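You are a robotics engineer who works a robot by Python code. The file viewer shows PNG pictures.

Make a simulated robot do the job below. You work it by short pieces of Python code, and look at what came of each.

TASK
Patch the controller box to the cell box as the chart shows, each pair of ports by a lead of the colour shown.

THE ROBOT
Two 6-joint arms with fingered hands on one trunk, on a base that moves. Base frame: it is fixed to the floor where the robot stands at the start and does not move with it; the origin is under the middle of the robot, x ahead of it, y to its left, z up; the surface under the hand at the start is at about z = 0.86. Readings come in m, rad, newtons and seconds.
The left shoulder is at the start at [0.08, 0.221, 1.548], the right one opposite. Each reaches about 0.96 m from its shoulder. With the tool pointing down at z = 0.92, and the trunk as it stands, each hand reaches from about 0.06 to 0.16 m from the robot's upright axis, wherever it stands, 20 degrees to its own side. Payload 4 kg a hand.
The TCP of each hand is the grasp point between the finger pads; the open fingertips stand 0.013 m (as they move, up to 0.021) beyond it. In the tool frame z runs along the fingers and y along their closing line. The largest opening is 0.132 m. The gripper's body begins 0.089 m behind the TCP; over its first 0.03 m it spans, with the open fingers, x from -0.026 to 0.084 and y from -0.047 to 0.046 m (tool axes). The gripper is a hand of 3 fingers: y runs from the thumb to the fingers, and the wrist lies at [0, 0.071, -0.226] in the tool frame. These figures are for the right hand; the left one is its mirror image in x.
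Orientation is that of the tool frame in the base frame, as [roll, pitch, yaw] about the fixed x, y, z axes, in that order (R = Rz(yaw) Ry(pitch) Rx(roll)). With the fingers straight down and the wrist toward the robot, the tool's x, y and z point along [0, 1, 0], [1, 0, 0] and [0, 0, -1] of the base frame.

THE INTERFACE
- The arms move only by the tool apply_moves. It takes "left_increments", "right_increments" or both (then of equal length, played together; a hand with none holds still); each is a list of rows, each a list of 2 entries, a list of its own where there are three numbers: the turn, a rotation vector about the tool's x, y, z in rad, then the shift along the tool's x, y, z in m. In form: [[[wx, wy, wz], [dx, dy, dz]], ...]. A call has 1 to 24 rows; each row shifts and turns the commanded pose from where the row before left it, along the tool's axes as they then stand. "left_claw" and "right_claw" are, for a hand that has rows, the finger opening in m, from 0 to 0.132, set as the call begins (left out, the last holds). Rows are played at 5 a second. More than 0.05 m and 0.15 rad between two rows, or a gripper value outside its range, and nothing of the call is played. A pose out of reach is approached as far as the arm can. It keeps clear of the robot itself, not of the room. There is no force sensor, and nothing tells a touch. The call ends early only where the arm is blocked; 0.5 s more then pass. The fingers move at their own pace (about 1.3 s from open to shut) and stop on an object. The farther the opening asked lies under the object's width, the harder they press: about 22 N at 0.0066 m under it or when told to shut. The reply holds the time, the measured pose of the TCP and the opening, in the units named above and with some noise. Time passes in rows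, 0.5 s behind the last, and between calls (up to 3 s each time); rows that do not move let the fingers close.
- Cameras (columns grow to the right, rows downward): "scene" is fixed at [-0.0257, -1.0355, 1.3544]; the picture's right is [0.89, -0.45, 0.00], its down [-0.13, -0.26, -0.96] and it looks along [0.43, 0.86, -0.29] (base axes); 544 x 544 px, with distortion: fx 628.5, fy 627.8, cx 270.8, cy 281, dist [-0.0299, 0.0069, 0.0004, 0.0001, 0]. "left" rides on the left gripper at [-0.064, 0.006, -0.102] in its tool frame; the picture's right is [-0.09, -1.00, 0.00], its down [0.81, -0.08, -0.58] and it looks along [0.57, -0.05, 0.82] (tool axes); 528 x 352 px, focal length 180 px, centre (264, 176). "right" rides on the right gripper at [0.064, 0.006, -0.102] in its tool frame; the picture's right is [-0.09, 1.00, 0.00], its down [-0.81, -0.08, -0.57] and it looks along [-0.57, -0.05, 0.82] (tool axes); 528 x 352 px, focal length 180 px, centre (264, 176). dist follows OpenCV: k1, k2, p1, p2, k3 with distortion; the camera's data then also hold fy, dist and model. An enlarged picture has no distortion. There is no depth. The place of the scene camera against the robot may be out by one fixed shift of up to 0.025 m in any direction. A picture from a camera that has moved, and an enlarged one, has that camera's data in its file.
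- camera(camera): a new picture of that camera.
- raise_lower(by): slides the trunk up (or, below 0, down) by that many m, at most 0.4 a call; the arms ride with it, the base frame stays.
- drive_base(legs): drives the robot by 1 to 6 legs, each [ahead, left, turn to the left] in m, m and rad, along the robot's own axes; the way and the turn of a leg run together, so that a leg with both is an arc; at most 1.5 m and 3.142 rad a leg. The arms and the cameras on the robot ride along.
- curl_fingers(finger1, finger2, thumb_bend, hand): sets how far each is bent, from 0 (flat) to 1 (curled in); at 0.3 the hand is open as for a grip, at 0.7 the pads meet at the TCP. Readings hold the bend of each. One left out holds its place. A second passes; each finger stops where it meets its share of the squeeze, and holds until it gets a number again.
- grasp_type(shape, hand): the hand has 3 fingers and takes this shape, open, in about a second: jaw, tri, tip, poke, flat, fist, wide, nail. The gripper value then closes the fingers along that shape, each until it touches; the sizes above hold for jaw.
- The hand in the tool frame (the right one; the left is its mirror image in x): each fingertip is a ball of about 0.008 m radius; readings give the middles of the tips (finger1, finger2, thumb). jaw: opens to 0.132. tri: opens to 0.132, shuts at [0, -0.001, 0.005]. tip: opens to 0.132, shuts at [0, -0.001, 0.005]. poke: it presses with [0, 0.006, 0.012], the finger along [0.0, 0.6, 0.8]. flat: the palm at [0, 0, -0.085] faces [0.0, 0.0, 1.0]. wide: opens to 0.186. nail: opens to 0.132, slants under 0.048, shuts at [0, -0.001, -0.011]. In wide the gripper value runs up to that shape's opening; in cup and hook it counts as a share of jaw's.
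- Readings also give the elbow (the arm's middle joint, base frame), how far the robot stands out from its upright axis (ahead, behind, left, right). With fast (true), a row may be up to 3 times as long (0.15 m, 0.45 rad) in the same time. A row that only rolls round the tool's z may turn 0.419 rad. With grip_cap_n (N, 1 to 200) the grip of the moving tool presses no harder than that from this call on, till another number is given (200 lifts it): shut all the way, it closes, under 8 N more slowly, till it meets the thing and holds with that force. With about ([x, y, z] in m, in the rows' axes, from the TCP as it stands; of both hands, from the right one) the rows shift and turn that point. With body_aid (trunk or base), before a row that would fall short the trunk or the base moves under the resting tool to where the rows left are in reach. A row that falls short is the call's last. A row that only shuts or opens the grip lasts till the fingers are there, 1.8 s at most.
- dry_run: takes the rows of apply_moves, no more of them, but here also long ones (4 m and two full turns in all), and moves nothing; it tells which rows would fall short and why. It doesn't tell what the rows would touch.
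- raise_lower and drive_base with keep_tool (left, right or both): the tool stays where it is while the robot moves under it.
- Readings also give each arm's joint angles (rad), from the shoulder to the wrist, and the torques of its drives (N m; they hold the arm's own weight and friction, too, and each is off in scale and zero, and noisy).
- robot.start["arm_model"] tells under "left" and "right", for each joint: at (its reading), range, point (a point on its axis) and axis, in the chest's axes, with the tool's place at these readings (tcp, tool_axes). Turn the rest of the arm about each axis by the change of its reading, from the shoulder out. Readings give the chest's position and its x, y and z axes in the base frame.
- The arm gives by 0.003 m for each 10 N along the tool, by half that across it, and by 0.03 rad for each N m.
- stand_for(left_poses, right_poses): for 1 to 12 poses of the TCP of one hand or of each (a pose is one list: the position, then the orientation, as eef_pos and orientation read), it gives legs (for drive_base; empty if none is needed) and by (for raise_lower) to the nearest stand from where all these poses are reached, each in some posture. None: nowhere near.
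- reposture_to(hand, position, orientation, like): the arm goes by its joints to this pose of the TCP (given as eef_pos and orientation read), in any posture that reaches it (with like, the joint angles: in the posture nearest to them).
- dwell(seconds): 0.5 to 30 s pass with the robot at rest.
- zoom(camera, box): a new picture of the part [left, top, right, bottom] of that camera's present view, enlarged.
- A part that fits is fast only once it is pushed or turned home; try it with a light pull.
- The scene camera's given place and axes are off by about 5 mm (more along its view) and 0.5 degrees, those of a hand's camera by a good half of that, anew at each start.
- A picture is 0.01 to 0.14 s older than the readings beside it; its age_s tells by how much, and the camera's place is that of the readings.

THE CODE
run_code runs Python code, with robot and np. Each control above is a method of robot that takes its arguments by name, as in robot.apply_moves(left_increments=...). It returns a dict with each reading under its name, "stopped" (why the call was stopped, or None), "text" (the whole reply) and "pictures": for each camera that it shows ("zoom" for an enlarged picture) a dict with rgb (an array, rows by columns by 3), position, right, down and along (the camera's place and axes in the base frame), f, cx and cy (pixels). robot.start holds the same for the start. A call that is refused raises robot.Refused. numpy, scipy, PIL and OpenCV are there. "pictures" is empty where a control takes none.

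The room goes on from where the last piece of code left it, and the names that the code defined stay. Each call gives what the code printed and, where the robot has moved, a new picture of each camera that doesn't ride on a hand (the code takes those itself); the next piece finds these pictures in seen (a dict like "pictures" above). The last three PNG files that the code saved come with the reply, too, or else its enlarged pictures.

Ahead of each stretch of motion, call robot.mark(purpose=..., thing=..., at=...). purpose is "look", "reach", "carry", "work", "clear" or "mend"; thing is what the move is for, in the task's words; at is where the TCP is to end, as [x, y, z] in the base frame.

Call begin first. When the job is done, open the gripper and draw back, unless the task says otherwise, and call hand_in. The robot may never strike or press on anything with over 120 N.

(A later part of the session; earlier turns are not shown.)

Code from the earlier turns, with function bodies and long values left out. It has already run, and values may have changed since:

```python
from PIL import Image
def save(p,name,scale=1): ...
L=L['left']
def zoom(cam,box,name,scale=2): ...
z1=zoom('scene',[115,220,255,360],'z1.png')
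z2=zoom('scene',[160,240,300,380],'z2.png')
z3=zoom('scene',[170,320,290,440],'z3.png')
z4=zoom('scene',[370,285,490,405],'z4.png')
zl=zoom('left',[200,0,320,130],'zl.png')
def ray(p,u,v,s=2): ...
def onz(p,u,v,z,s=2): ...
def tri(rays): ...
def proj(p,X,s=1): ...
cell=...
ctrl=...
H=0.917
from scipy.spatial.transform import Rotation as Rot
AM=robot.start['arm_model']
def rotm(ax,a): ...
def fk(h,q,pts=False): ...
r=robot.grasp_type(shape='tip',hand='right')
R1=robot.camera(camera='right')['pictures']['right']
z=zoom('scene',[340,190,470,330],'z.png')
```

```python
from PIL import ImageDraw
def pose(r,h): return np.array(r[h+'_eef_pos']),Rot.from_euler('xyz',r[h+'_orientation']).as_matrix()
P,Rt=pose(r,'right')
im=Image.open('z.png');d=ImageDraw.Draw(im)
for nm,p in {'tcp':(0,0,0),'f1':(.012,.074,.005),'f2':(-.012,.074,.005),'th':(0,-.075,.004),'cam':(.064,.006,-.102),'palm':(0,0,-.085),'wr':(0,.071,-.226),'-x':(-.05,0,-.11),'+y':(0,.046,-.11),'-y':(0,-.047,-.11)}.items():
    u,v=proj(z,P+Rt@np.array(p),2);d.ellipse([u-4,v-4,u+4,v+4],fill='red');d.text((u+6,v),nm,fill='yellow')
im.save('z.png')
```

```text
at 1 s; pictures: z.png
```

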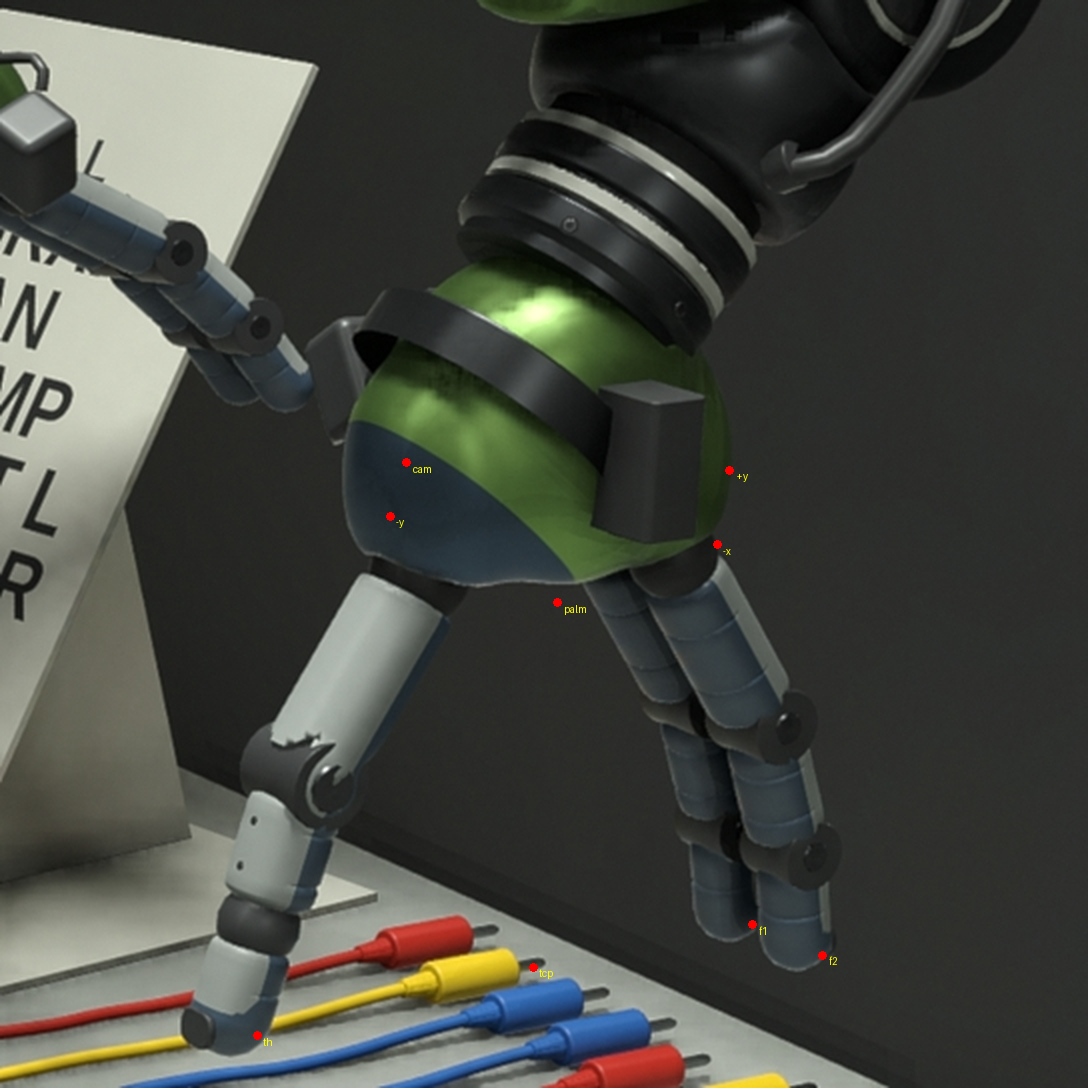

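```python
Z=np.array([0,0,1.]);X=np.array([1.,0,0]);Y=np.array([0,1.,0])
def unit(v): v=np.array(v,float);return v/np.linalg.norm(v)
K0={}
for h in('left','right'):
    p,R0,P,A=fk(h,np.zeros(7),True);K0[h]=dict(R0=Rot.from_matrix(R0).as_matrix(),w=R0.T@(P[5]-p),sh=P[1],s=1 if h=='left' else -1,u=P[3]-P[1],f=P[5]-P[3])
    print(K0[h])
RNG=np.array(AM['left']['range'])
def wrap(a): return (a+np.pi)%(2*np.pi)-np.pi
def ik(h,pos,Rt,chest):
    # chest=(x,y,z,heading); returns list of (q, margin, reach)
    k=K0[h];C=rotm(Z,chest[3]);pos=C.T@(pos-np.array(chest[:3]));Rt=C.T@Rt
    W=pos+Rt@k['w']-k['sh'];s=k['s']
    yaw=np.arctan2(W[1],W[0]);rr=np.hypot(W[0],W[1])
    out=[]
    lu=np.hypot(k['u'][0],k['u'][2]);lf=np.hypot(k['f'][0],k['f'][2]);au=np.arctan2(k['u'][0],-k['u'][2]);af=np.arctan2(k['f'][0],-k['f'][2])
    D=np.hypot(rr,W[2]);c=(D*D-lu*lu-lf*lf)/(2*lu*lf)
    if c>1: return []
    e=np.arccos(c);q4=e+au-af
    q2=np.arctan2(rr,-W[2])-np.arctan2(lf*np.sin(e),lu+lf*np.cos(e))-au
    Rf=rotm(Z,yaw)@rotm(-Y,q2+q4)
    Mx=Rf.T@Rt@k['R0'].T   # = Rz(a) Ry(-b) Rz(c)
    a,b,cc=Rot.from_matrix(Mx).as_euler('ZYZ')
    for a_,b_,c_ in((a,b,cc),(wrap(a+np.pi),-b,wrap(cc+np.pi))):
        q=np.array([s*yaw,q2,0,q4,s*a_,-b_,s*c_])
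        mg=np.minimum(q-RNG[:,0],RNG[:,1]-q);mg[2]=9
        out.append((q,mg.min(),D))
    return out
for h in('left','right'):
    print(ik(h,*pose(r,h),(0.005,0,1.548,0)),r[h+'_joint angles'])
def pinch(h,a,beta):
    s=1 if h=='right' else -1
    c=np.array([-s*np.sin(beta),np.cos(beta),0]);e1=np.array([s*np.cos(beta),np.sin(beta),0])
    p=np.cos(a)*e1+np.sin(a)*Z; up=np.sin(a)*e1-np.cos(a)*Z
    return p,up,np.array([-s*0.006,0,0.005])
def toolpose(h,M,pdir,updir,a=np.radians(60),beta=np.radians(23)):
    p,up,Mt=pinch(h,a,beta)
    A_=np.stack([p,up,np.cross(p,up)],1);B_=np.stack([pdir,updir,np.cross(pdir,updir)],1)
    Rt=B_@A_.T
    return np.array(M)-Rt@Mt,Rt
def show(h,P,Rt,ch):
    s=ik(h,P,Rt,ch)
    return ' | '.join(f"{np.round(q,2)[[0,1,3,4,5,6]]} m={m:.2f}" for q,m,D in s) if s else 'far'
for ch in[(0.005,0.0,1.45,0),(0.005,0.1,1.40,0),(0.005,0.2,1.35,0)]:
    print('chest',ch)
    for h in('left','right'):
        for y in(-0.22,0.067):
            print(h,'near',y,show(h,*toolpose(h,(0.35,y,0.868),-X,Z),ch))
            print(h,'far ',y,show(h,*toolpose(h,(0.84,y,0.868),X,Z),ch))
```

```text
{'R0': array([[ 0.    ,  0.7638,  0.6455],
       [ 1.    ,  0.0002, -0.0002],
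       [-0.0003,  0.6455, -0.7638]]), 'w': array([-0.0001,  0.0707, -0.2257]), 'sh': array([0.0742, 0.2214, 0.0003]), 's': 1, 'u': array([ 0.0393, -0.0001, -0.3748]), 'f': array([-0.0367, -0.0001, -0.3422])}
{'R0': array([[ 0.0002,  0.7635,  0.6458],
       [ 1.    ,  0.0001, -0.0004],
       [-0.0004,  0.6458, -0.7635]]), 'w': array([-0.    ,  0.0707, -0.2257]), 'sh': array([ 0.0742, -0.2203,  0.0005]), 's': -1, 'u': array([ 0.0393, -0.0001, -0.3748]), 'f': array([-0.0366, -0.0001, -0.3421])}
[(array([-0.2215,  0.6512,  0.    ,  0.9537,  0.1572, -1.7931,  0.2012]), np.float64(0.213981047117626), np.float64(0.6719465239773439)), (array([-0.2215,  0.6512,  0.    ,  0.9537, -2.9844,  1.7931, -2.9403]), np.float64(-0.12204826230213284), np.float64(0.6719465239773439))] [-0.222, 0.632, 0.0, 0.998, 0.159, -1.813, 0.204]
[] [-0.003, 0.864, 0.0, 0.461, 0.002, -2.023, 0.003]
chest (0.005, 0.0, 1.45, 0)
left near -0.22 far
left far  -0.22 far
left near 0.067 [-0.45  0.38  0.99 -0.39 -2.22 -1.98] m=-0.21 | [-0.45  0.38  0.99  2.75  2.22  1.16] m=-0.21
left far  0.067 far
right near -0.22 [-0.14  0.23  1.2  -0.65 -2.12 -2.34] m=-0.12 | [-0.14  0.23  1.2   2.49  2.12  0.8 ] m=-0.12
right far  -0.22 far
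right near 0.067 far
right far  0.067 far
chest (0.005, 0.1, 1.4, 0)
left near -0.22 far
left far  -0.22 far
left near 0.067 [-0.61  0.52  0.92 -0.25 -2.34 -1.81] m=-0.33 | [-0.61  0.52  0.92  2.89  2.34  1.34] m=-0.33
left far  0.067 far
right near -0.22 [ 0.08  0.2   1.39 -0.82 -2.09 -2.65] m=-0.09 | [0.08 0.2  1.39 2.32 2.09 0.49] m=-0.09
right far  -0.22 [ 0.27  0.77  0.47  1.01 -1.01  0.07] m=0.44 | [ 0.27  0.77  0.47 -2.13  1.01 -3.07] m=-0.07
right near 0.067 [-0.5   0.39  1.12 -0.39 -2.37 -1.98] m=-0.37 | [-0.5   0.39  1.12  2.75  2.37  1.16] m=-0.37
right far  0.067 [-0.21  0.7   0.6   0.86 -0.67  0.51] m=0.57 | [-0.21  0.7   0.6  -2.28  0.67 -2.64] m=0.37
chest (0.005, 0.2, 1.35, 0)
left near -0.22 far
left far  -0.22 far
left near 0.067 [-0.74  0.75  0.66 -0.1  -2.33 -1.62] m=-0.32 | [-0.74  0.75  0.66  3.04  2.33  1.52] m=-0.32
left far  0.067 far
right near -0.22 [ 0.29  0.25  1.47 -0.93 -2.01 -2.91] m=-0.00 | [0.29 0.25 1.47 2.21 2.01 0.23] m=-0.00
right far  -0.22 [ 0.43  0.91  0.36  0.99 -1.15  0.  ] m=0.32 | [ 0.43  0.91  0.36 -2.15  1.15 -3.14] m=-0.14
right near 0.067 [-0.32  0.26  1.46 -0.68 -2.46 -2.38] m=-0.45 | [-0.32  0.26  1.46  2.46  2.46  0.76] m=-0.45
right far  0.067 [-0.04  0.58  0.97  0.77 -0.96  0.59] m=0.93 | [-0.04  0.58  0.97 -2.37  0.96 -2.55] m=0.45
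at 1 s; pictures: none, as the robot has not moved
```

```python
def best(h,P,Rt,ch):
    s=ik(h,P,Rt,ch)
    if not s: return None
    return s[0]
def ptilt(p0,t):  # plug pin dir p0 (horizontal) pitched down by t
    return np.cos(t)*p0-np.sin(t)*Z, np.sin(t)*p0+np.cos(t)*Z
for dy in(0.0,0.1,0.2,0.3):
  for cz in(1.45,1.49,1.52,1.55):
    row=[]
    for hh,t in[(0,0),(0.02,0),(0.04,0),(0.05,15),(0.08,30),(0.1,50),(0.12,70),(0.13,90)]:
        P_,R_=toolpose('right',(0.352+hh*0.6,0,0.868+hh),*ptilt(-X,np.radians(t)))
        s=best('right',P_,R_,(0.005,dy,cz,0))
        row.append('   far   ' if s is None else f"{s[0][5]:.2f}/{s[0][3]:.2f}")
    print(dy,cz,' '.join(row))
print()
for dy in(0.0,0.1,0.2,0.3):
  for cz in(1.2,1.25,1.3,1.35,1.4):
    P_,R_=toolpose('left',(0.84,0,0.868),X,Z)
    print(dy,cz,show('left',P_,R_,(0.005,dy,cz,0)))
```

```text
0.0 1.45 -2.17/0.77 -2.22/0.81 -2.27/0.85 -2.30/1.23 -2.30/1.52 -2.21/1.79 -2.07/1.97 -1.91/2.04
0.0 1.49 -1.92/0.36 -2.02/0.50 -2.09/0.58 -2.19/1.10 -2.21/1.42 -2.12/1.71 -2.00/1.89 -1.85/1.94
0.0 1.52    far       far       far    -2.09/0.97 -2.13/1.33 -2.06/1.64 -1.94/1.82 -1.81/1.87
0.0 1.55    far       far       far    -1.98/0.81 -2.05/1.24 -1.99/1.56 -1.88/1.74 -1.77/1.79
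0.1 1.45 -2.21/1.05 -2.25/1.08 -2.29/1.11 -2.27/1.43 -2.24/1.70 -2.12/1.97 -1.94/2.16 -1.74/2.23
0.1 1.49 -2.07/0.84 -2.12/0.89 -2.17/0.93 -2.17/1.31 -2.15/1.61 -2.03/1.89 -1.86/2.07 -1.67/2.13
0.1 1.52 -1.93/0.60 -1.99/0.69 -2.05/0.75 -2.09/1.20 -2.08/1.52 -1.96/1.82 -1.80/2.00 -1.62/2.05
0.1 1.55    far       far    -1.88/0.45 -2.00/1.08 -2.01/1.43 -1.89/1.74 -1.73/1.92 -1.58/1.97
0.2 1.45 -2.14/1.18 -2.18/1.21 -2.22/1.23 -2.18/1.54 -2.13/1.80 -1.98/2.08 -1.75/2.27 -1.46/2.34
0.2 1.49 -2.03/1.00 -2.07/1.04 -2.11/1.07 -2.08/1.42 -2.04/1.71 -1.88/1.99 -1.66/2.18 -1.38/2.24
0.2 1.52 -1.92/0.82 -1.97/0.88 -2.02/0.92 -2.01/1.32 -1.97/1.63 -1.82/1.92 -1.59/2.11 -1.32/2.16
0.2 1.55 -1.78/0.55 -1.85/0.65 -1.91/0.73 -1.93/1.21 -1.90/1.54 -1.75/1.84 -1.52/2.03 -1.27/2.07
0.3 1.45 -2.01/1.21 -2.05/1.24 -2.09/1.26 -2.03/1.57 -1.98/1.83 -1.81/2.10 -1.55/2.30 -1.14/2.37
0.3 1.49 -1.91/1.03 -1.95/1.07 -1.99/1.10 -1.95/1.45 -1.90/1.73 -1.72/2.02 -1.44/2.21 -1.04/2.27
0.3 1.52 -1.82/0.86 -1.87/0.92 -1.91/0.96 -1.88/1.35 -1.83/1.66 -1.65/1.95 -1.37/2.13 -0.97/2.19
0.3 1.55 -1.70/0.62 -1.76/0.71 -1.81/0.78 -1.80/1.24 -1.76/1.57 -1.58/1.87 -1.29/2.05 -0.91/2.10

0.0 1.2 [-0.27  0.67  1.24  0.5  -1.12  1.05] m=0.88 | [-0.27  0.67  1.24 -2.64  1.12 -2.09] m=0.22
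0.0 1.25 [-0.27  0.65  1.14  0.53 -1.01  0.98] m=0.99 | [-0.27  0.65  1.14 -2.61  1.01 -2.16] m=0.25
0.0 1.3 [-0.27  0.64  1.01  0.59 -0.89  0.89] m=0.97 | [-0.27  0.64  1.01 -2.56  0.89 -2.25] m=0.31
0.0 1.35 [-0.27  0.66  0.82  0.68 -0.76  0.76] m=0.78 | [-0.27  0.66  0.82 -2.47  0.76 -2.38] m=0.40
0.0 1.4 [-0.27  0.76  0.49  0.88 -0.59  0.5 ] m=0.46 | [-0.27  0.76  0.49 -2.26  0.59 -2.64] m=0.36
0.1 1.2 [-0.42  0.78  1.04  0.4  -0.98  1.16] m=1.00 | [-0.42  0.78  1.04 -2.74  0.98 -1.98] m=0.12
0.1 1.25 [-0.42  0.77  0.92  0.44 -0.86  1.09] m=0.88 | [-0.42  0.77  0.92 -2.7   0.86 -2.05] m=0.16
0.1 1.3 [-0.42  0.78  0.75  0.52 -0.71  0.99] m=0.71 | [-0.42  0.78  0.75 -2.63  0.71 -2.15] m=0.24
0.1 1.35 [-0.42  0.88  0.4   0.72 -0.52  0.74] m=0.37 | [-0.42  0.88  0.4  -2.43  0.52 -2.4 ] m=0.37
0.1 1.4 far
0.2 1.2 [-0.56  1.    0.63  0.33 -0.75  1.23] m=0.59 | [-0.56  1.    0.63 -2.81  0.75 -1.91] m=0.05
0.2 1.25 [-0.56  1.1   0.28  0.47 -0.52  1.07] m=0.25 | [-0.56  1.1   0.28 -2.68  0.52 -2.07] m=0.19
0.2 1.3 far
0.2 1.35 far
0.2 1.4 far
0.3 1.2 far
0.3 1.25 far
0.3 1.3 far
0.3 1.35 far
0.3 1.4 far
at 1 s; pictures: none, as the robot has not moved
```

```python
import time
rr=robot.camera(camera='scene');print(rr.keys())
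S=rr['pictures']['scene']
g=(np.clip(S['rgb']/255.*3,0,1)**0.7*255).astype(np.uint8)
Image.fromarray(g).resize((1088,1088),Image.LANCZOS).save('s.png')
g=(np.clip(R1['rgb']/255.*4,0,1)**0.7*255).astype(np.uint8)
Image.fromarray(g).resize((1056,704),Image.LANCZOS).save('r.png')
```

```text
dict_keys(['stopped', 'text', 'taken', 'pictures'])
at 1 s; pictures: s.png, r.png
```

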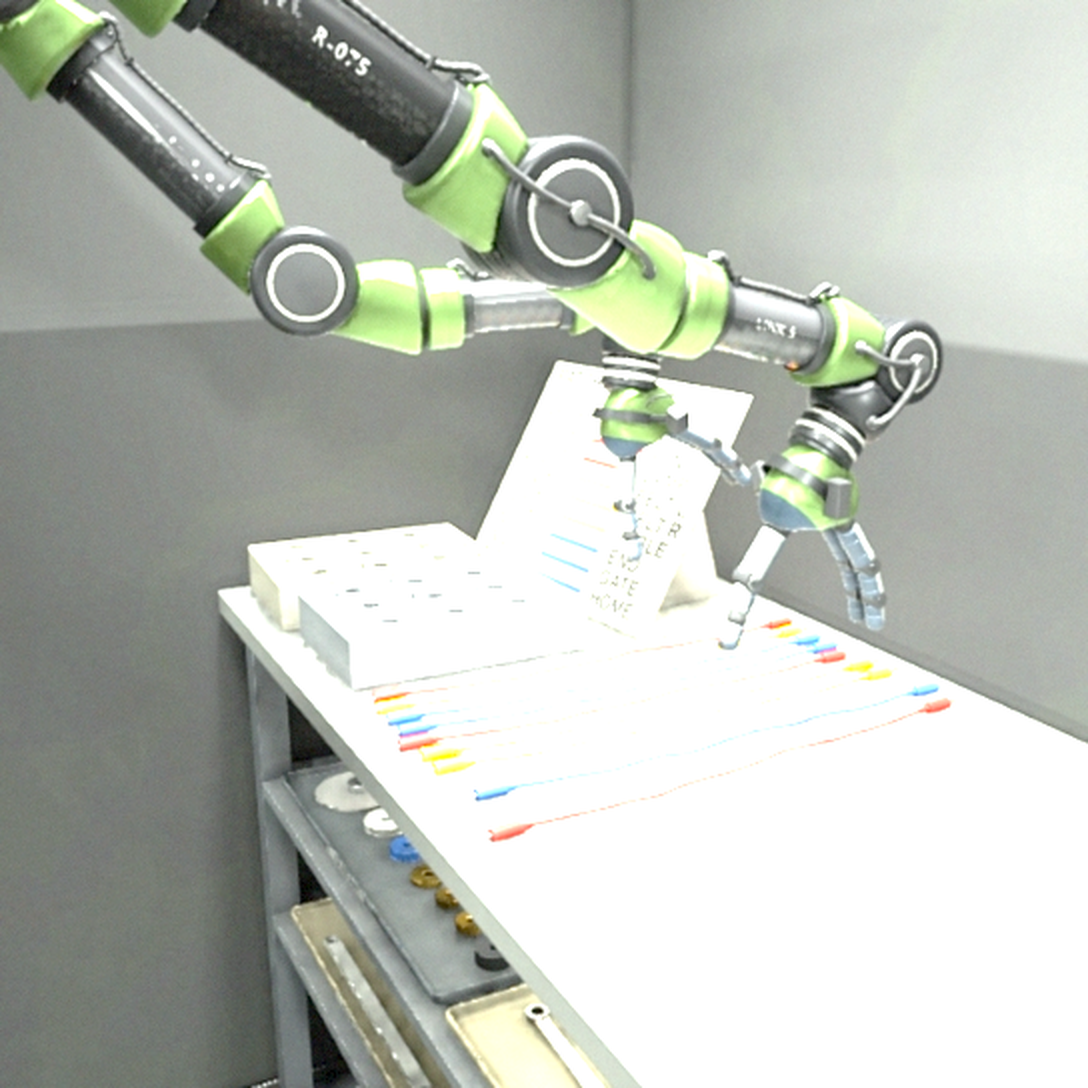

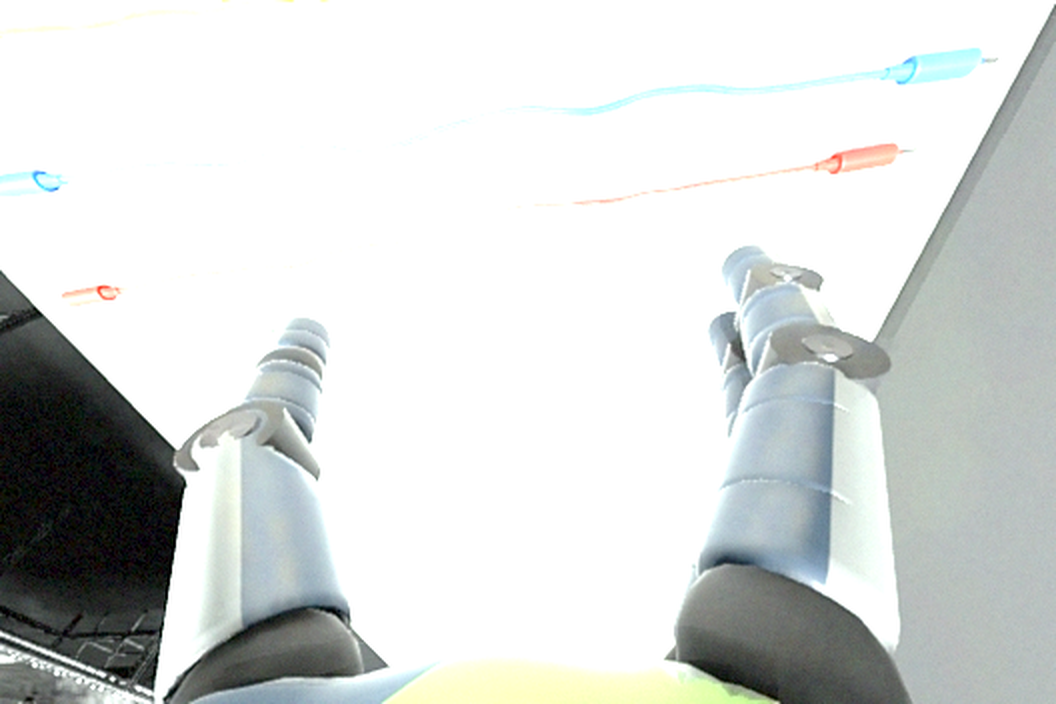

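```python
z=robot.zoom(camera='scene',box=[60,440,190,544])['pictures']['zoom']
g=(np.clip(z['rgb']/255.*4,0,1)**0.7*255).astype(np.uint8);Image.fromarray(g).resize((1088,1088),Image.LANCZOS).save('z.png')
zb=robot.zoom(camera='scene',box=[0,0,544,544])['pictures']['zoom']
g=(np.clip(zb['rgb']/255.*2,0,1)**0.7*255).astype(np.uint8);Image.fromarray(g).resize((1088,1088),Image.LANCZOS).save('s.png')
g=(np.clip(L['rgb']/255.*4,0,1)**0.7*255).astype(np.uint8);Image.fromarray(g).resize((1056,704),Image.LANCZOS).save('l.png')
print(rr['taken'],rr['text'])
```

```text
taken
at 1 s; pictures: z.png, s.png, l.png
```

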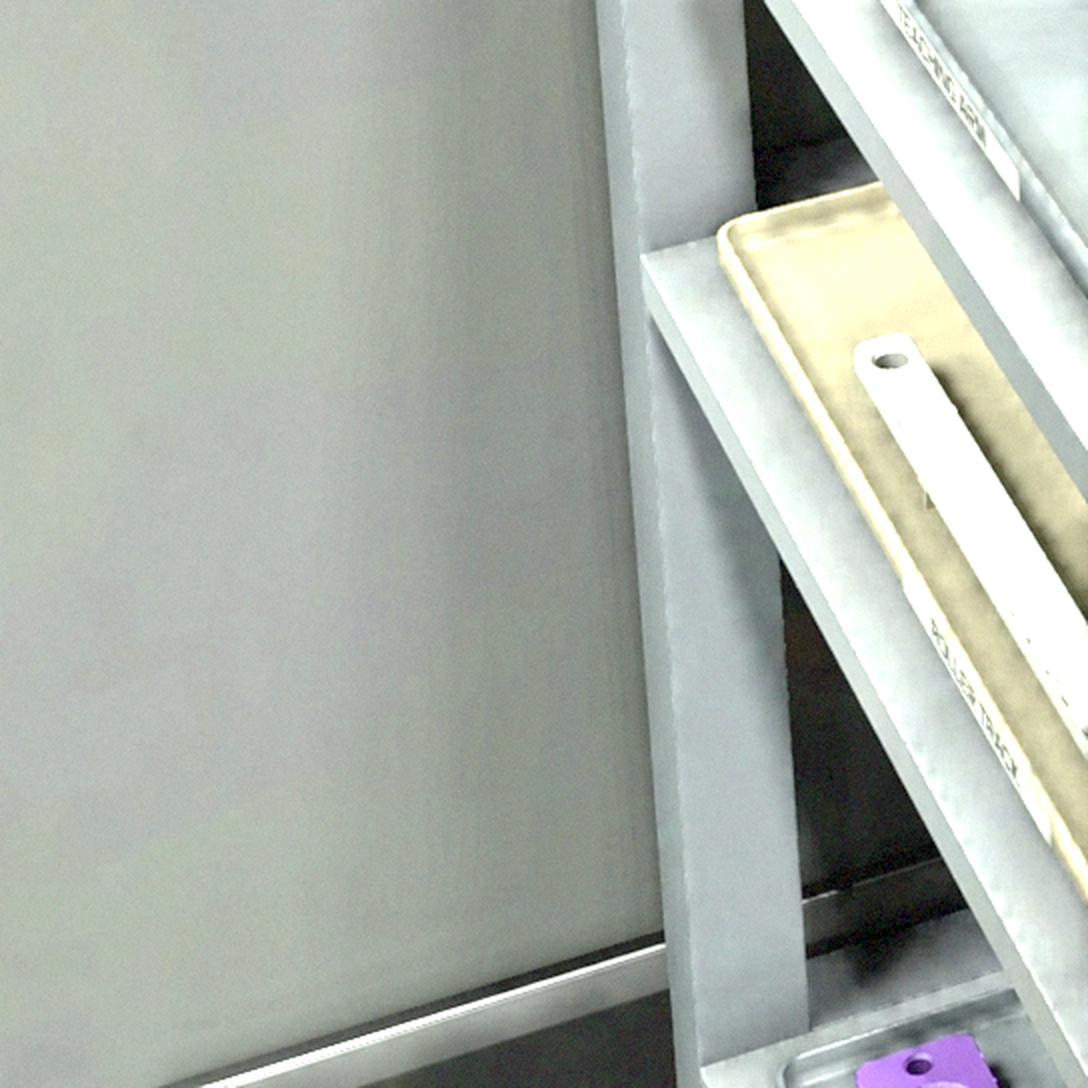

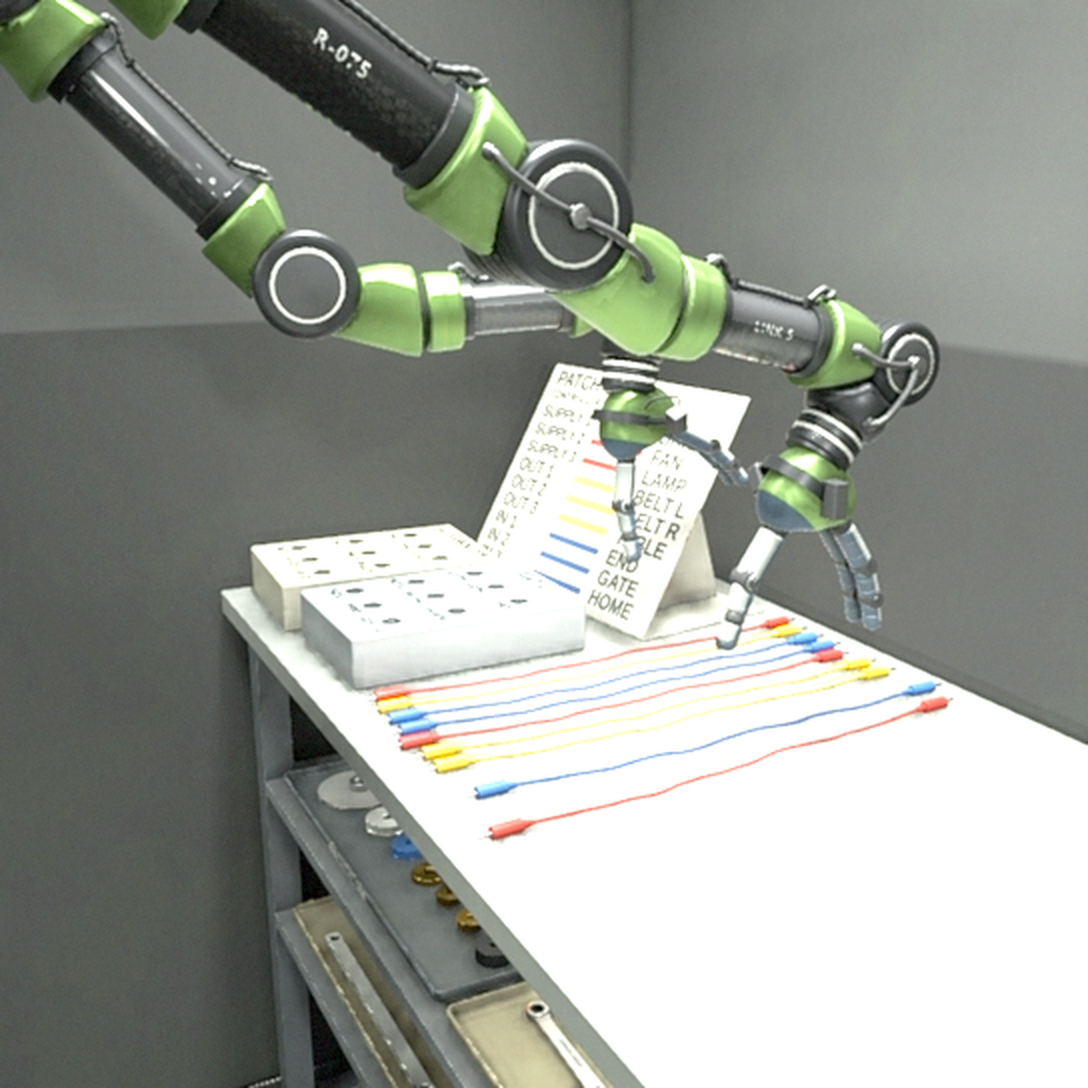

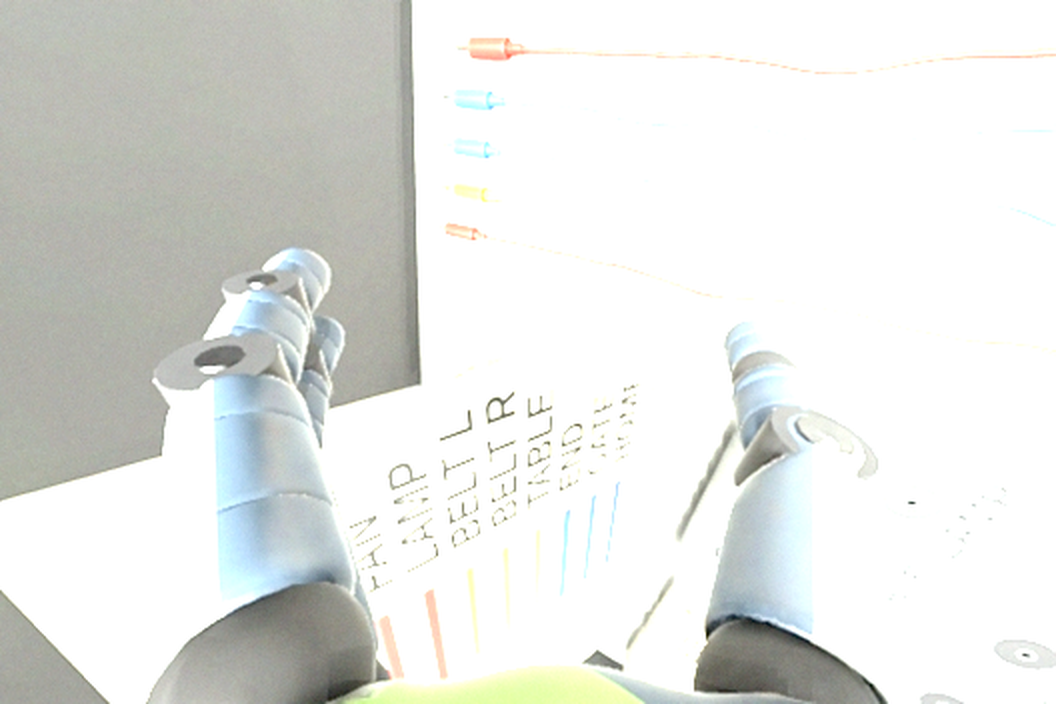

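```python
for h_ in(0,0.08,0.1,0.15): print(h_,onz(z,420,1005,h_),onz(z,420,1068,h_))
o,d=ray(zb,630,150)
for xx in(0.9,0.91,0.93,0.95): print(xx,o+d*(xx-o[0])/d[0])
print('table corner',onz(zb,222,590,0.86))
```

```text
0 [0.2608 0.6458 0.    ] [0.2531 0.6122 0.    ]
0.08 [0.2439 0.5465 0.08  ] [0.2367 0.5149 0.08  ]
0.1 [0.2397 0.5217 0.1   ] [0.2325 0.4906 0.1   ]
0.15 [0.2291 0.4596 0.15  ] [0.2222 0.4297 0.15  ]
0.9 [0.9    0.5275 1.4101]
0.91 [0.91   0.5443 1.4107]
0.93 [0.93   0.5781 1.4119]
0.95 [0.95   0.6119 1.4131]
table corner [0.295 0.52  0.86 ]
at 1 s; pictures: none, as the robot has not moved
```

```python
PORT={k:onz(z2,*uv,0.917) for k,uv in cell.items()};PORT.update({k:onz(z1,*uv,0.917) for k,uv in ctrl.items()})
def lean(deg): return np.array([np.cos(np.radians(deg)),np.sin(np.radians(deg)),0])
def p6(P,Rt): return [float(x) for x in list(P)+list(Rot.from_matrix(Rt).as_euler('xyz'))]
for k in('IN 1','SUPPLY 1','IN 3','FAN','LAMP'):
    for az in(-180,-135,-90,-45):
        P_,R_=toolpose('right',PORT[k]+[0,0,0.03],-Z,lean(az))
        W=P_+R_@K0['right']['w']
        s=best('right',P_,R_,(0.005,0.17,1.5,0))
        el=fk('right',s[0],True)[2][3]
        print(k,az,W,show('right',P_,R_,(0.005,0.17,1.5,0)).split('|')[0],el)
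for az in(-135,-90):
    print(robot.stand_for(right_poses=[p6(*toolpose('right',PORT['IN 1']+[0,0,0.03],-Z,lean(az)))])['text'])
print(robot.stand_for(right_poses=[p6(*toolpose('right',(0.355,0.067,0.868),-X,Z))])['text'])
```

```text
IN 1 -180 [0.243  0.5362 1.1302] [-1.3   0.78  0.51 -0.87 -1.82 -0.47] m=0.19  [ 0.153   0.0584 -0.2407]
IN 1 -135 [0.2409 0.416  1.1302] [-1.24  0.31  1.3  -0.97 -1.31 -1.21] m=0.63  [ 0.1244 -0.0796 -0.3455]
IN 1 -90 [0.3243 0.3294 1.1302] [-1.    0.19  1.46 -0.28 -0.67 -2.23] m=0.77  [ 0.1334 -0.1308 -0.3608]
IN 1 -45 [0.4445 0.3273 1.1302] [-0.8   0.41  1.15  0.84 -0.91  2.64] m=0.37  [ 0.2024 -0.0892 -0.3288]
Traceback (most recent call last):
  File "code14", line 10, in <module>
    el=fk('right',s[0],True)[2][3]
                  ~^^^
TypeError: 'NoneType' object is not subscriptable
at 1 s; pictures: none, as the robot has not moved
```

```python
for k in('SUPPLY 1','IN 3','FAN','GATE','LAMP'):
    for az in(-180,-135,-90,-45):
        P_,R_=toolpose('right',PORT[k]+[0,0,0.03],-Z,lean(az))
        W=P_+R_@K0['right']['w']
        print(k,az,W,show('right',P_,R_,(0.005,0.17,1.42,0)).split('|')[0])
for az in(-135,-90):
    print(robot.stand_for(right_poses=[p6(*toolpose('right',PORT['IN 1']+[0,0,0.03],-Z,lean(az)))])['text'])
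print(robot.stand_for(right_poses=[p6(*toolpose('right',(0.355,0.067,0.868),-X,Z))])['text'])
```

```text
SUPPLY 1 -180 [0.3918 0.5275 1.1302] [-1.07  0.97  0.38 -0.95 -1.69 -0.66] m=0.32 
SUPPLY 1 -135 [0.3897 0.4073 1.1302] [-0.97  0.49  1.26 -0.85 -1.18 -1.49] m=0.82 
SUPPLY 1 -90 [0.4732 0.3208 1.1302] [-0.76  0.45  1.31  0.04 -0.76 -2.61] m=0.39 
SUPPLY 1 -45 [0.5934 0.3186 1.1302] [-0.62  0.79  0.74  0.93 -1.03  2.47] m=0.54 
IN 3 -180 [0.2372 0.4179 1.1302] [-1.25  0.32  1.52 -1.06 -2.09 -0.99] m=-0.08 
IN 3 -135 [0.2351 0.2977 1.1302] [-1.15  0.02  1.9  -0.89 -1.43 -1.52] m=0.58 
IN 3 -90 [0.3185 0.2111 1.1302] [-0.83 -0.05  1.98 -0.04 -0.92 -2.52] m=0.48 
IN 3 -45 [0.4387 0.209  1.1302] [-0.62  0.18  1.7   0.8  -1.27  2.77] m=0.23 
FAN -180 [0.2492 0.332  1.1302] [-1.15  0.12  1.79 -1.09 -2.05 -1.1 ] m=-0.04 
FAN -135 [0.247  0.2118 1.1302] [-1.   -0.16  2.09 -0.82 -1.33 -1.62] m=0.47 
FAN -90 [0.3305 0.1253 1.1302] [-0.61 -0.18  2.1   0.19 -0.94 -2.78] m=0.23 
FAN -45 [0.4507 0.1232 1.1302] [-0.44  0.1   1.81  0.89 -1.41  2.67] m=0.33 
GATE -180 [0.3986 0.3311 1.1302] [-0.87  0.33  1.5  -1.04 -1.78 -1.17] m=0.23 
GATE -135 [0.3964 0.2109 1.1302] [-0.69  0.1   1.81 -0.64 -1.12 -1.84] m=0.76 
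GATE -90 [0.4799 0.1243 1.1302] [-0.41  0.17  1.72  0.39 -0.96 -3.01] m=-0.01 
GATE -45 [0.6001 0.1222 1.1302] [-0.32  0.47  1.28  0.95 -1.41  2.47] m=0.53 
LAMP -180 [0.4007 0.2141 1.1302] [-0.69  0.11  1.79 -1.   -1.67 -1.33] m=0.34 
LAMP -135 [0.3985 0.0939 1.1302] [-0.42 -0.06  1.99 -0.42 -1.01 -2.1 ] m=0.58 
LAMP -90 [0.482  0.0074 1.1302] [-0.14  0.09  1.82  0.61 -1.1   3.02] m=-0.02 
LAMP -45 [0.6022 0.0052 1.1302] [-0.11  0.41  1.38  1.   -1.6   2.39] m=0.40 
legs: [[0.0, 0.0, 0.524]]
by: -0.4
legs: [[0.0, 0.15, 0.0]]
by: -0.4
legs: [[0.0, 0.075, 0.0], [0.0, 0.0, 1.047]]
by: 0.0
at 1 s; pictures: scene
```

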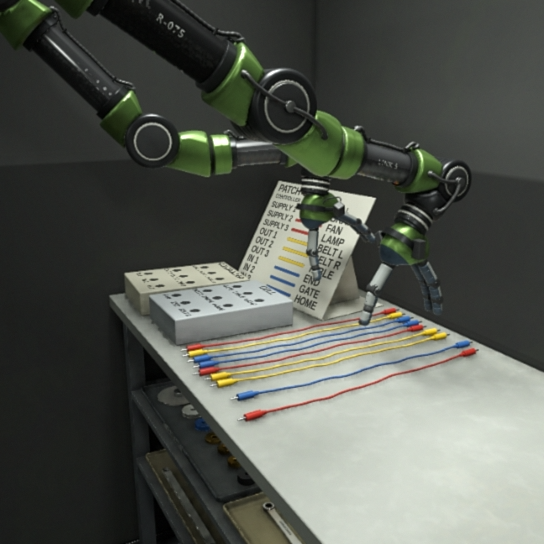

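```python
CH0=np.array([0.005,-0.001,1.548])
def okfrom(h,P,Rt,by,cz,bx=0.005):
    off=CH0-np.array([bx,by,cz])
    rr=robot.stand_for(**{h+'_poses':[p6(P+off,Rt)]})
    return rr.get('legs')==[] and abs(rr.get('by') or 0)<1e-6
t0=time.time()
for k in('IN 1','IN 2','IN 3','OUT 1','SUPPLY 1','FAN'):
    for az in(-150,-120,-90):
        P_,R_=toolpose('right',PORT[k]+[0,0,0.03],-Z,lean(az))
        print(k,az,[ (cz,int(okfrom('right',P_,R_,0.17,cz))) for cz in(1.55,1.48,1.41,1.34,1.27)])
    if time.time()-t0>100: break
print(time.time()-t0)
```

```text
IN 1 -150 [(1.55, 0), (1.48, 0), (1.41, 1), (1.34, 0), (1.27, 0)]
IN 1 -120 [(1.55, 0), (1.48, 1), (1.41, 0), (1.34, 0), (1.27, 0)]
IN 1 -90 [(1.55, 0), (1.48, 0), (1.41, 0), (1.34, 0), (1.27, 0)]
IN 2 -150 [(1.55, 0), (1.48, 0), (1.41, 0), (1.34, 0), (1.27, 0)]
IN 2 -120 [(1.55, 0), (1.48, 1), (1.41, 0), (1.34, 0), (1.27, 0)]
IN 2 -90 [(1.55, 1), (1.48, 0), (1.41, 0), (1.34, 0), (1.27, 0)]
IN 3 -150 [(1.55, 0), (1.48, 1), (1.41, 0), (1.34, 0), (1.27, 0)]
IN 3 -120 [(1.55, 1), (1.48, 1), (1.41, 0), (1.34, 0), (1.27, 0)]
IN 3 -90 [(1.55, 1), (1.48, 1), (1.41, 0), (1.34, 0), (1.27, 0)]
OUT 1 -150 [(1.55, 0), (1.48, 0), (1.41, 0), (1.34, 0), (1.27, 0)]
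OUT 1 -120 [(1.55, 0), (1.48, 0), (1.41, 0), (1.34, 0), (1.27, 0)]
OUT 1 -90 [(1.55, 0), (1.48, 0), (1.41, 0), (1.34, 0), (1.27, 0)]
SUPPLY 1 -150 [(1.55, 0), (1.48, 0), (1.41, 0), (1.34, 0), (1.27, 0)]
SUPPLY 1 -120 [(1.55, 0), (1.48, 0), (1.41, 0), (1.34, 0), (1.27, 0)]
SUPPLY 1 -90 [(1.55, 0), (1.48, 0), (1.41, 0), (1.34, 0), (1.27, 1)]
FAN -150 [(1.55, 1), (1.48, 1), (1.41, 1), (1.34, 0), (1.27, 0)]
FAN -120 [(1.55, 1), (1.48, 1), (1.41, 1), (1.34, 1), (1.27, 0)]
FAN -90 [(1.55, 1), (1.48, 1), (1.41, 1), (1.34, 1), (1.27, 0)]
22.20016860961914
at 1 s; pictures: scene
```

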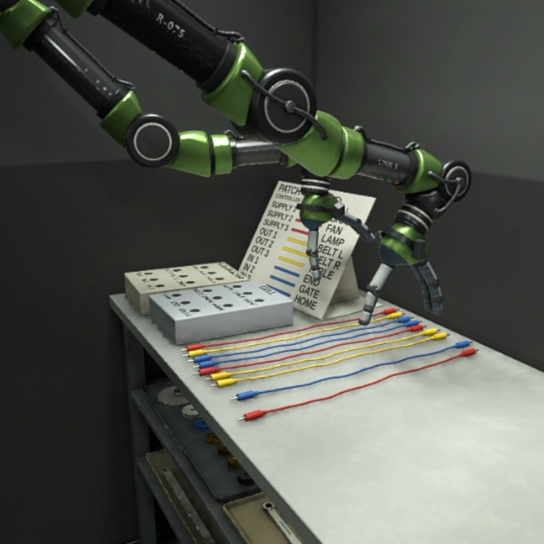

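```python
from scipy.spatial.transform import Slerp, RotationSpline
from scipy.interpolate import PchipInterpolator, CubicSpline
ST=dict(r)
def upd(rr):
    global ST
    if 'right_eef_pos' in rr: ST=rr
    return rr
def chest():
    c=ST['chest position'];return (c[0],c[1],c[2],ST['robot x, y, heading'][2])
def cur(h): return pose(ST,h)
def ang(A,B): return np.linalg.norm(Rot.from_matrix(A.T@B).as_rotvec())
def dense(wps,v,w):
    Ps=np.array([p for p,_ in wps]);Rs=Rot.from_matrix(np.array([r_ for _,r_ in wps]))
    c=[max(np.linalg.norm(Ps[i+1]-Ps[i])/v,ang(wps[i][1],wps[i+1][1])/w,1e-3) for i in range(len(wps)-1)]
    t=np.r_[0,np.cumsum(c)];tt=np.linspace(0,t[-1],400)
    Pp=PchipInterpolator(t,Ps)(tt) if len(wps)>2 else Ps[0]+np.outer(tt/t[-1],Ps[1]-Ps[0])
    Rr=Slerp(t,Rs)(tt)
    return Pp,Rr
def plan(wps,v=0.04,w=0.125,n=None,ease=(True,True),Mt=None):
    # wps: TCP poses; path is laid through the point Mt of the tool
    Mt=np.zeros(3) if Mt is None else np.array(Mt)
    Pp,Rr=dense([(p+r_@Mt,r_) for p,r_ in wps],v,w);Pp=Pp-Rr.apply(Mt)
    c=np.maximum(np.linalg.norm(np.diff(Pp,axis=0),axis=1)/v,(Rr[:-1].inv()*Rr[1:]).magnitude()/w)+1e-9
    s=np.r_[0,np.cumsum(c)];tot=s[-1]
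    loss=0.9*(ease[0]+ease[1])
    N=n or max(2,int(np.ceil(tot+loss)))
    sp=np.ones(N)
    if N>=4:
        if ease[0]: sp[0]=0.35;sp[1]=0.75
        if ease[1]: sp[-1]=0.35;sp[-2]=0.75
    si=np.cumsum(sp)/sp.sum()*tot
    idx=np.interp(si,s,np.arange(len(s)))
    Rs=Slerp(np.arange(len(s)),Rr)(np.clip(idx,0,len(s)-1)).as_matrix()
    return [(np.array([np.interp(i,np.arange(len(s)),Pp[:,k]) for k in range(3)]),Rs[j]) for j,i in enumerate(idx)]
def rows(start,poses):
    out=[];P0,R0=start
    for P1,R1_ in poses:
        out.append([Rot.from_matrix(R0.T@R1_).as_rotvec().tolist(),(R0.T@(P1-P0)).tolist()]);P0,R0=P1,R1_
    return out
def track(h,poses,ch=None,q0=None,verbose=True):
    ch=ch or chest();q=np.array(q0 if q0 is not None else ST[h+'_joint angles']);res=[]
    for P_,R_ in poses:
        s=ik(h,P_,R_,ch)
        if not s: res.append(None);continue
        cand=[]
        for qq,_,D in s:
            qq=qq.copy();qq[[4,6]]=q[[4,6]]+wrap(qq[[4,6]]-q[[4,6]]);cand.append(qq)
        qn=min(cand,key=lambda x:np.abs(x-q).sum());step=np.abs(qn-q).max();q=qn
        mg=np.minimum(q-RNG[:,0],RNG[:,1]-q);mg[2]=9
        res.append((q,mg.min(),step))
    if verbose:
        ok=[x for x in res if x is not None]
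        print(h,len(poses),'rows; far:',[i for i,x in enumerate(res) if x is None],'min margin %.2f'%min(x[1] for x in ok),'max step %.2f'%max(x[2] for x in ok),'end q',np.round(ok[-1][0],2))
    return res
# left park
xl=unit([-0.8,-0.6,0]);zl_=-Z;RL=np.stack([xl,np.cross(zl_,xl),zl_],1)
WL=np.array([0.70,0.235,1.548+0.08]);PL=WL-RL@K0['left']['w']
P0,R0=cur('left')
Rmid=Slerp([0,1],Rot.from_matrix([R0,RL]))([0.15]).as_matrix()[0]
lp=plan([(P0,R0),(P0+[-0.01,0,0.14],Rmid),(PL,RL)],n=24)
track('left',lp)
# right pre-grasp over lead 7 far plug, given for the stand (y=0.17, trunk 1.37)
G7=np.array([0.847,-0.161,0.868])
Pg,Rg=toolpose('right',G7+[-0.03,0,0.065],X,Z)
off=np.array([0,-0.171,1.548-1.37])
P0r,R0r=cur('right')
rp=plan([(P0r,R0r),(Pg+off,Rg)],n=24)
res=track('right',rp);print(PL,Pg+off)
print(robot.dry_run(left_increments=rows(cur('left'),lp),right_increments=rows(cur('right'),rp))['text'])
```

```text
left 24 rows; far: [] min margin -0.16 max step 0.14 end q [ 0.02  1.1   0.    1.25  0.58 -1.84  2.5 ]
right 24 rows; far: [] min margin -0.01 max step 0.12 end q [ 0.31  0.57  0.    1.1   0.86 -1.3   0.43]
[0.7424 0.1784 1.4023] [ 0.8154 -0.3297  1.1183]
left hand would fall short: row 4, 5, 6, 7, 8, 9, 10, 11, 12, 13, 14 (row 4: joint 5 at its end (1 is at the shoulder); short by 0.028 m and 0.07 rad; another posture of the arm reaches the last pose; with body_aid the robot looks for a place from which the rows are in reach)
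right hand would fall short: row 2, 4 (row 2: joint 5 at its end (1 is at the shoulder); short by 0.006 m and 0.035 rad; another posture of the arm reaches the last pose; with body_aid the robot looks for a place from which the rows are in reach)
left fingertips at the last pose, as now bent (base frame): [[0.706, 0.245, 1.397], [0.687, 0.231, 1.397], [0.785, 0.119, 1.399]]
right fingertips at the last pose, as now bent (base frame): [[0.836, -0.393, 1.153], [0.825, -0.402, 1.134], [0.8, -0.26, 1.093]]
at 1 s; pictures: scene
```

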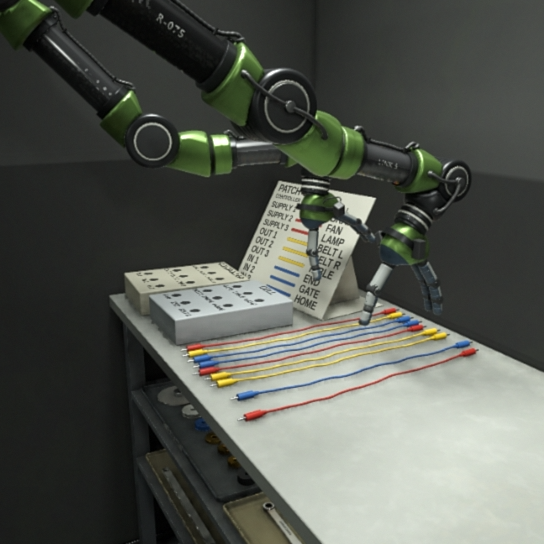

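```python
def fkw(h,q,ch=None):
    ch=ch or chest();C=rotm(Z,ch[3]);p,R_=fk(h,q);return C@p+np.array(ch[:3]),Rot.from_matrix(C@R_).as_matrix()
def jwps(h,qs,end=None,start=None,m=30):
    qs=np.array(qs);c=np.r_[0,np.cumsum([np.abs(qs[i+1]-qs[i]).max()+1e-3 for i in range(len(qs)-1)])]
    f=PchipInterpolator(c,qs) if len(qs)>2 else (lambda t: qs[0]+(qs[1]-qs[0])*t/c[-1])
    ps=[fkw(h,f(t)) for t in np.linspace(0,c[-1],m)]
    start=start or cur(h);end=end or ps[-1]
    d0=start[0]-ps[0][0];d1=end[0]-ps[-1][0]
    r0=Rot.from_matrix(start[1]@ps[0][1].T).as_rotvec();r1=Rot.from_matrix(end[1]@ps[-1][1].T).as_rotvec()
    return [(p+d0*(1-t)+d1*t,Rot.from_rotvec(r0*(1-t)+r1*t).as_matrix()@R_) for (p,R_),t in zip(ps,np.linspace(0,1,m))]
def spheres(h,op=0.03):
    s=1 if h=='right' else -1;y=op/2+0.008
    S_=[((0.012,y,0.005),0.009),((-0.012,y,0.005),0.009),((0,-y,0.004),0.009),((0.012,(y+0.04)/2,-0.045),0.014),((-0.012,(y+0.04)/2,-0.045),0.014),((0,-(y+0.04)/2,-0.045),0.014),
        ((0,-0.012,-0.122),0.038),((0,0.015,-0.125),0.038),((s*0.066,0.006,-0.107),0.02),((0,0.035,-0.18),0.042),((0,0.071,-0.226),0.055)]
    return np.array([c for c,_ in S_]),np.array([r_ for _,r_ in S_])
def boxd(p,lo,hi):
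    d=np.maximum(np.array(lo)-p,p-np.array(hi));return np.linalg.norm(np.maximum(d,0),axis=-1)+np.minimum(d.max(-1),0)
CHa=np.array([0.677,0,0.865]);CHu=unit([0.15,0,0.256]);CHn=np.cross(Y,CHu)
def clear(h,poses,op=0.03,verbose=True):
    c,rad=spheres(h,op);out={}
    for i,(P_,R_) in enumerate(poses):
        p=P_+c@R_.T
        loc=np.stack([(p-CHa)@CHu,p[:,1],(p-CHa)@CHn],1)
        D={'table':p[:,2]-0.861,'back':0.905-p[:,0],'left':0.525-p[:,1],'cell':boxd(p,(0.335,0.112,0.8),(0.61,0.295,0.917)),'ctrl':boxd(p,(0.32,0.305,0.8),(0.605,0.505,0.917)),'chart':boxd(loc,(0,0.098,-0.003),(0.30,0.42,0.003))}
        for k,v in D.items():
            v=v-rad;j=v.argmin()
            if k not in out or v[j]<out[k][0]: out[k]=(round(float(v[j]),3),i,int(j))
    if verbose: print(h,'clear',out)
    return out
q0=np.array(ST['left_joint angles']);q1=np.array([0.02,1.1,0,1.25,0.58,-1.84,2.5])
qm=q0+np.array([-0.03,0.12,0,0.22,0.03,-0.1,0.15])
lp=plan(jwps('left',[q0,qm,q1],end=(PL,RL)),n=24)
track('left',lp);clear('left',lp,0.132);clear('left',[cur('left')],0.132)
q0=np.array(ST['right_joint angles']);q1=np.array([0.31,0.57,0,1.1,0.86,-1.3,0.43])
rp=plan(jwps('right',[q0,q1],end=(Pg+off,Rg)),n=24)
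track('right',rp);clear('right',rp,0.1)
print(np.array([p for p,_ in lp])[::3])
print(robot.dry_run(left_increments=rows(cur('left'),lp),right_increments=rows(cur('right'),rp))['text'])
```

```text
left 24 rows; far: [] min margin 0.10 max step 0.13 end q [ 0.02  1.1   0.    1.25  0.58 -1.84  2.5 ]
left clear {'table': (0.121, 0, 2), 'back': (0.042, 8, 1), 'left': (0.235, 23, 10), 'cell': (0.094, 0, 2), 'ctrl': (0.256, 0, 2), 'chart': (0.017, 0, 0)}
left clear {'table': (0.11, 0, 2), 'back': (0.119, 0, 0), 'left': (0.381, 0, 10), 'cell': (0.081, 0, 2), 'ctrl': (0.249, 0, 2), 'chart': (0.015, 0, 0)}
right 24 rows; far: [] min margin 0.10 max step 0.23 end q [ 0.31  0.57  0.    1.1   0.86 -1.3   0.43]
right clear {'table': (0.099, 5, 2), 'back': (0.058, 20, 0), 'left': (0.659, 0, 8), 'cell': (0.302, 0, 8), 'ctrl': (0.474, 0, 8), 'chart': (0.264, 0, 8)}
[[0.7146 0.0582 1.0303]
 [0.7541 0.0377 1.1309]
 [0.79   0.0352 1.2382]
 [0.8037 0.0511 1.3146]
 [0.7988 0.0761 1.3602]
 [0.7847 0.1058 1.384 ]
 [0.7667 0.1367 1.3953]
 [0.7485 0.1672 1.4008]]
every row is in reach
left fingertips at the last pose, as now bent (base frame): [[0.706, 0.245, 1.397], [0.687, 0.231, 1.397], [0.786, 0.119, 1.398]]
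right fingertips at the last pose, as now bent (base frame): [[0.836, -0.393, 1.153], [0.825, -0.402, 1.134], [0.8, -0.261, 1.093]]
at 1 s; pictures: scene
```

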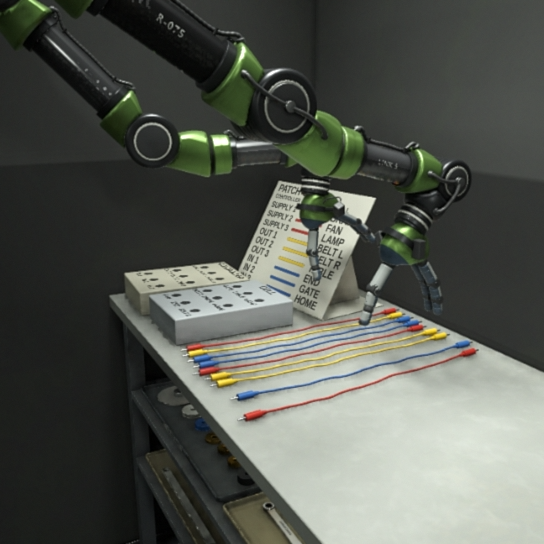

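```python
robot.mark(purpose='reach',thing='blue lead, far plug',at=[float(x) for x in Pg+off])
r=upd(robot.apply_moves(left_increments=rows(cur('left'),lp),right_increments=rows(cur('right'),rp),right_claw=0.026))
print(r['text'])
def cam(c,name=None,scale=2):
    p=robot.camera(camera=c)['pictures'][c]
    if name: save(p,name,scale)
    return p
L2=cam('left','l.png');R2=cam('right','r.png')
```

```text
time: 7.2
left_eef_pos: [0.7402, 0.1778, 1.4025]
left_orientation: [-3.136, -0.003, -2.499]
left_gripper_width: 0.1318
left_shape: jaw
left_bend: [0.3, 0.3, 0.3]
left_fingertips: [[-0.0117, 0.0736, 0.0055], [0.0117, 0.0742, 0.0055], [-0.0005, -0.0754, 0.0039]]
left_joint angles: [0.026, 1.087, 0.0, 1.302, 0.586, -1.873, 2.513]
left_joint torques: [1.08, 24.93, -1.04, 6.89, 0.45, 0.54, -0.24]
left_elbow: [0.4322, 0.2288, 1.4069]
right_eef_pos: [0.8108, -0.3285, 1.1185]
right_orientation: [2.544, -0.922, 0.712]
right_gripper_width: 0.0252
right_shape: tip
right_bend: [0.62, 0.62, 0.62]
right_fingertips: [[0.0124, 0.0208, 0.0053], [-0.0124, 0.0215, 0.0045], [0.0002, -0.0219, 0.0044]]
right_joint angles: [0.307, 0.552, 0.0, 1.159, 0.848, -1.323, 0.45]
right_joint torques: [1.22, 17.96, -1.24, 8.24, 0.65, 0.51, -0.03]
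right_elbow: [0.3013, -0.2916, 1.2463]
left joints allow a turn about the tool's z of: [0.349, -0.698]
right joints allow a turn about the tool's z of: [2.094, -3.665]
trunk travel left (down, up): [-0.8, 0.04]
robot x, y, heading: [0.0015, -0.0043, 0.002]
stands out: [0.84, 0.29, 0.295, 0.462]
chest position: [0.0052, -0.0008, 1.548]
chest axes: [[1.0, 0.0, -0.0038], [0.0, 1.0, 0.0004], [0.0038, -0.0004, 1.0]]
at 7 s; pictures: scene, l.png, r.png
```

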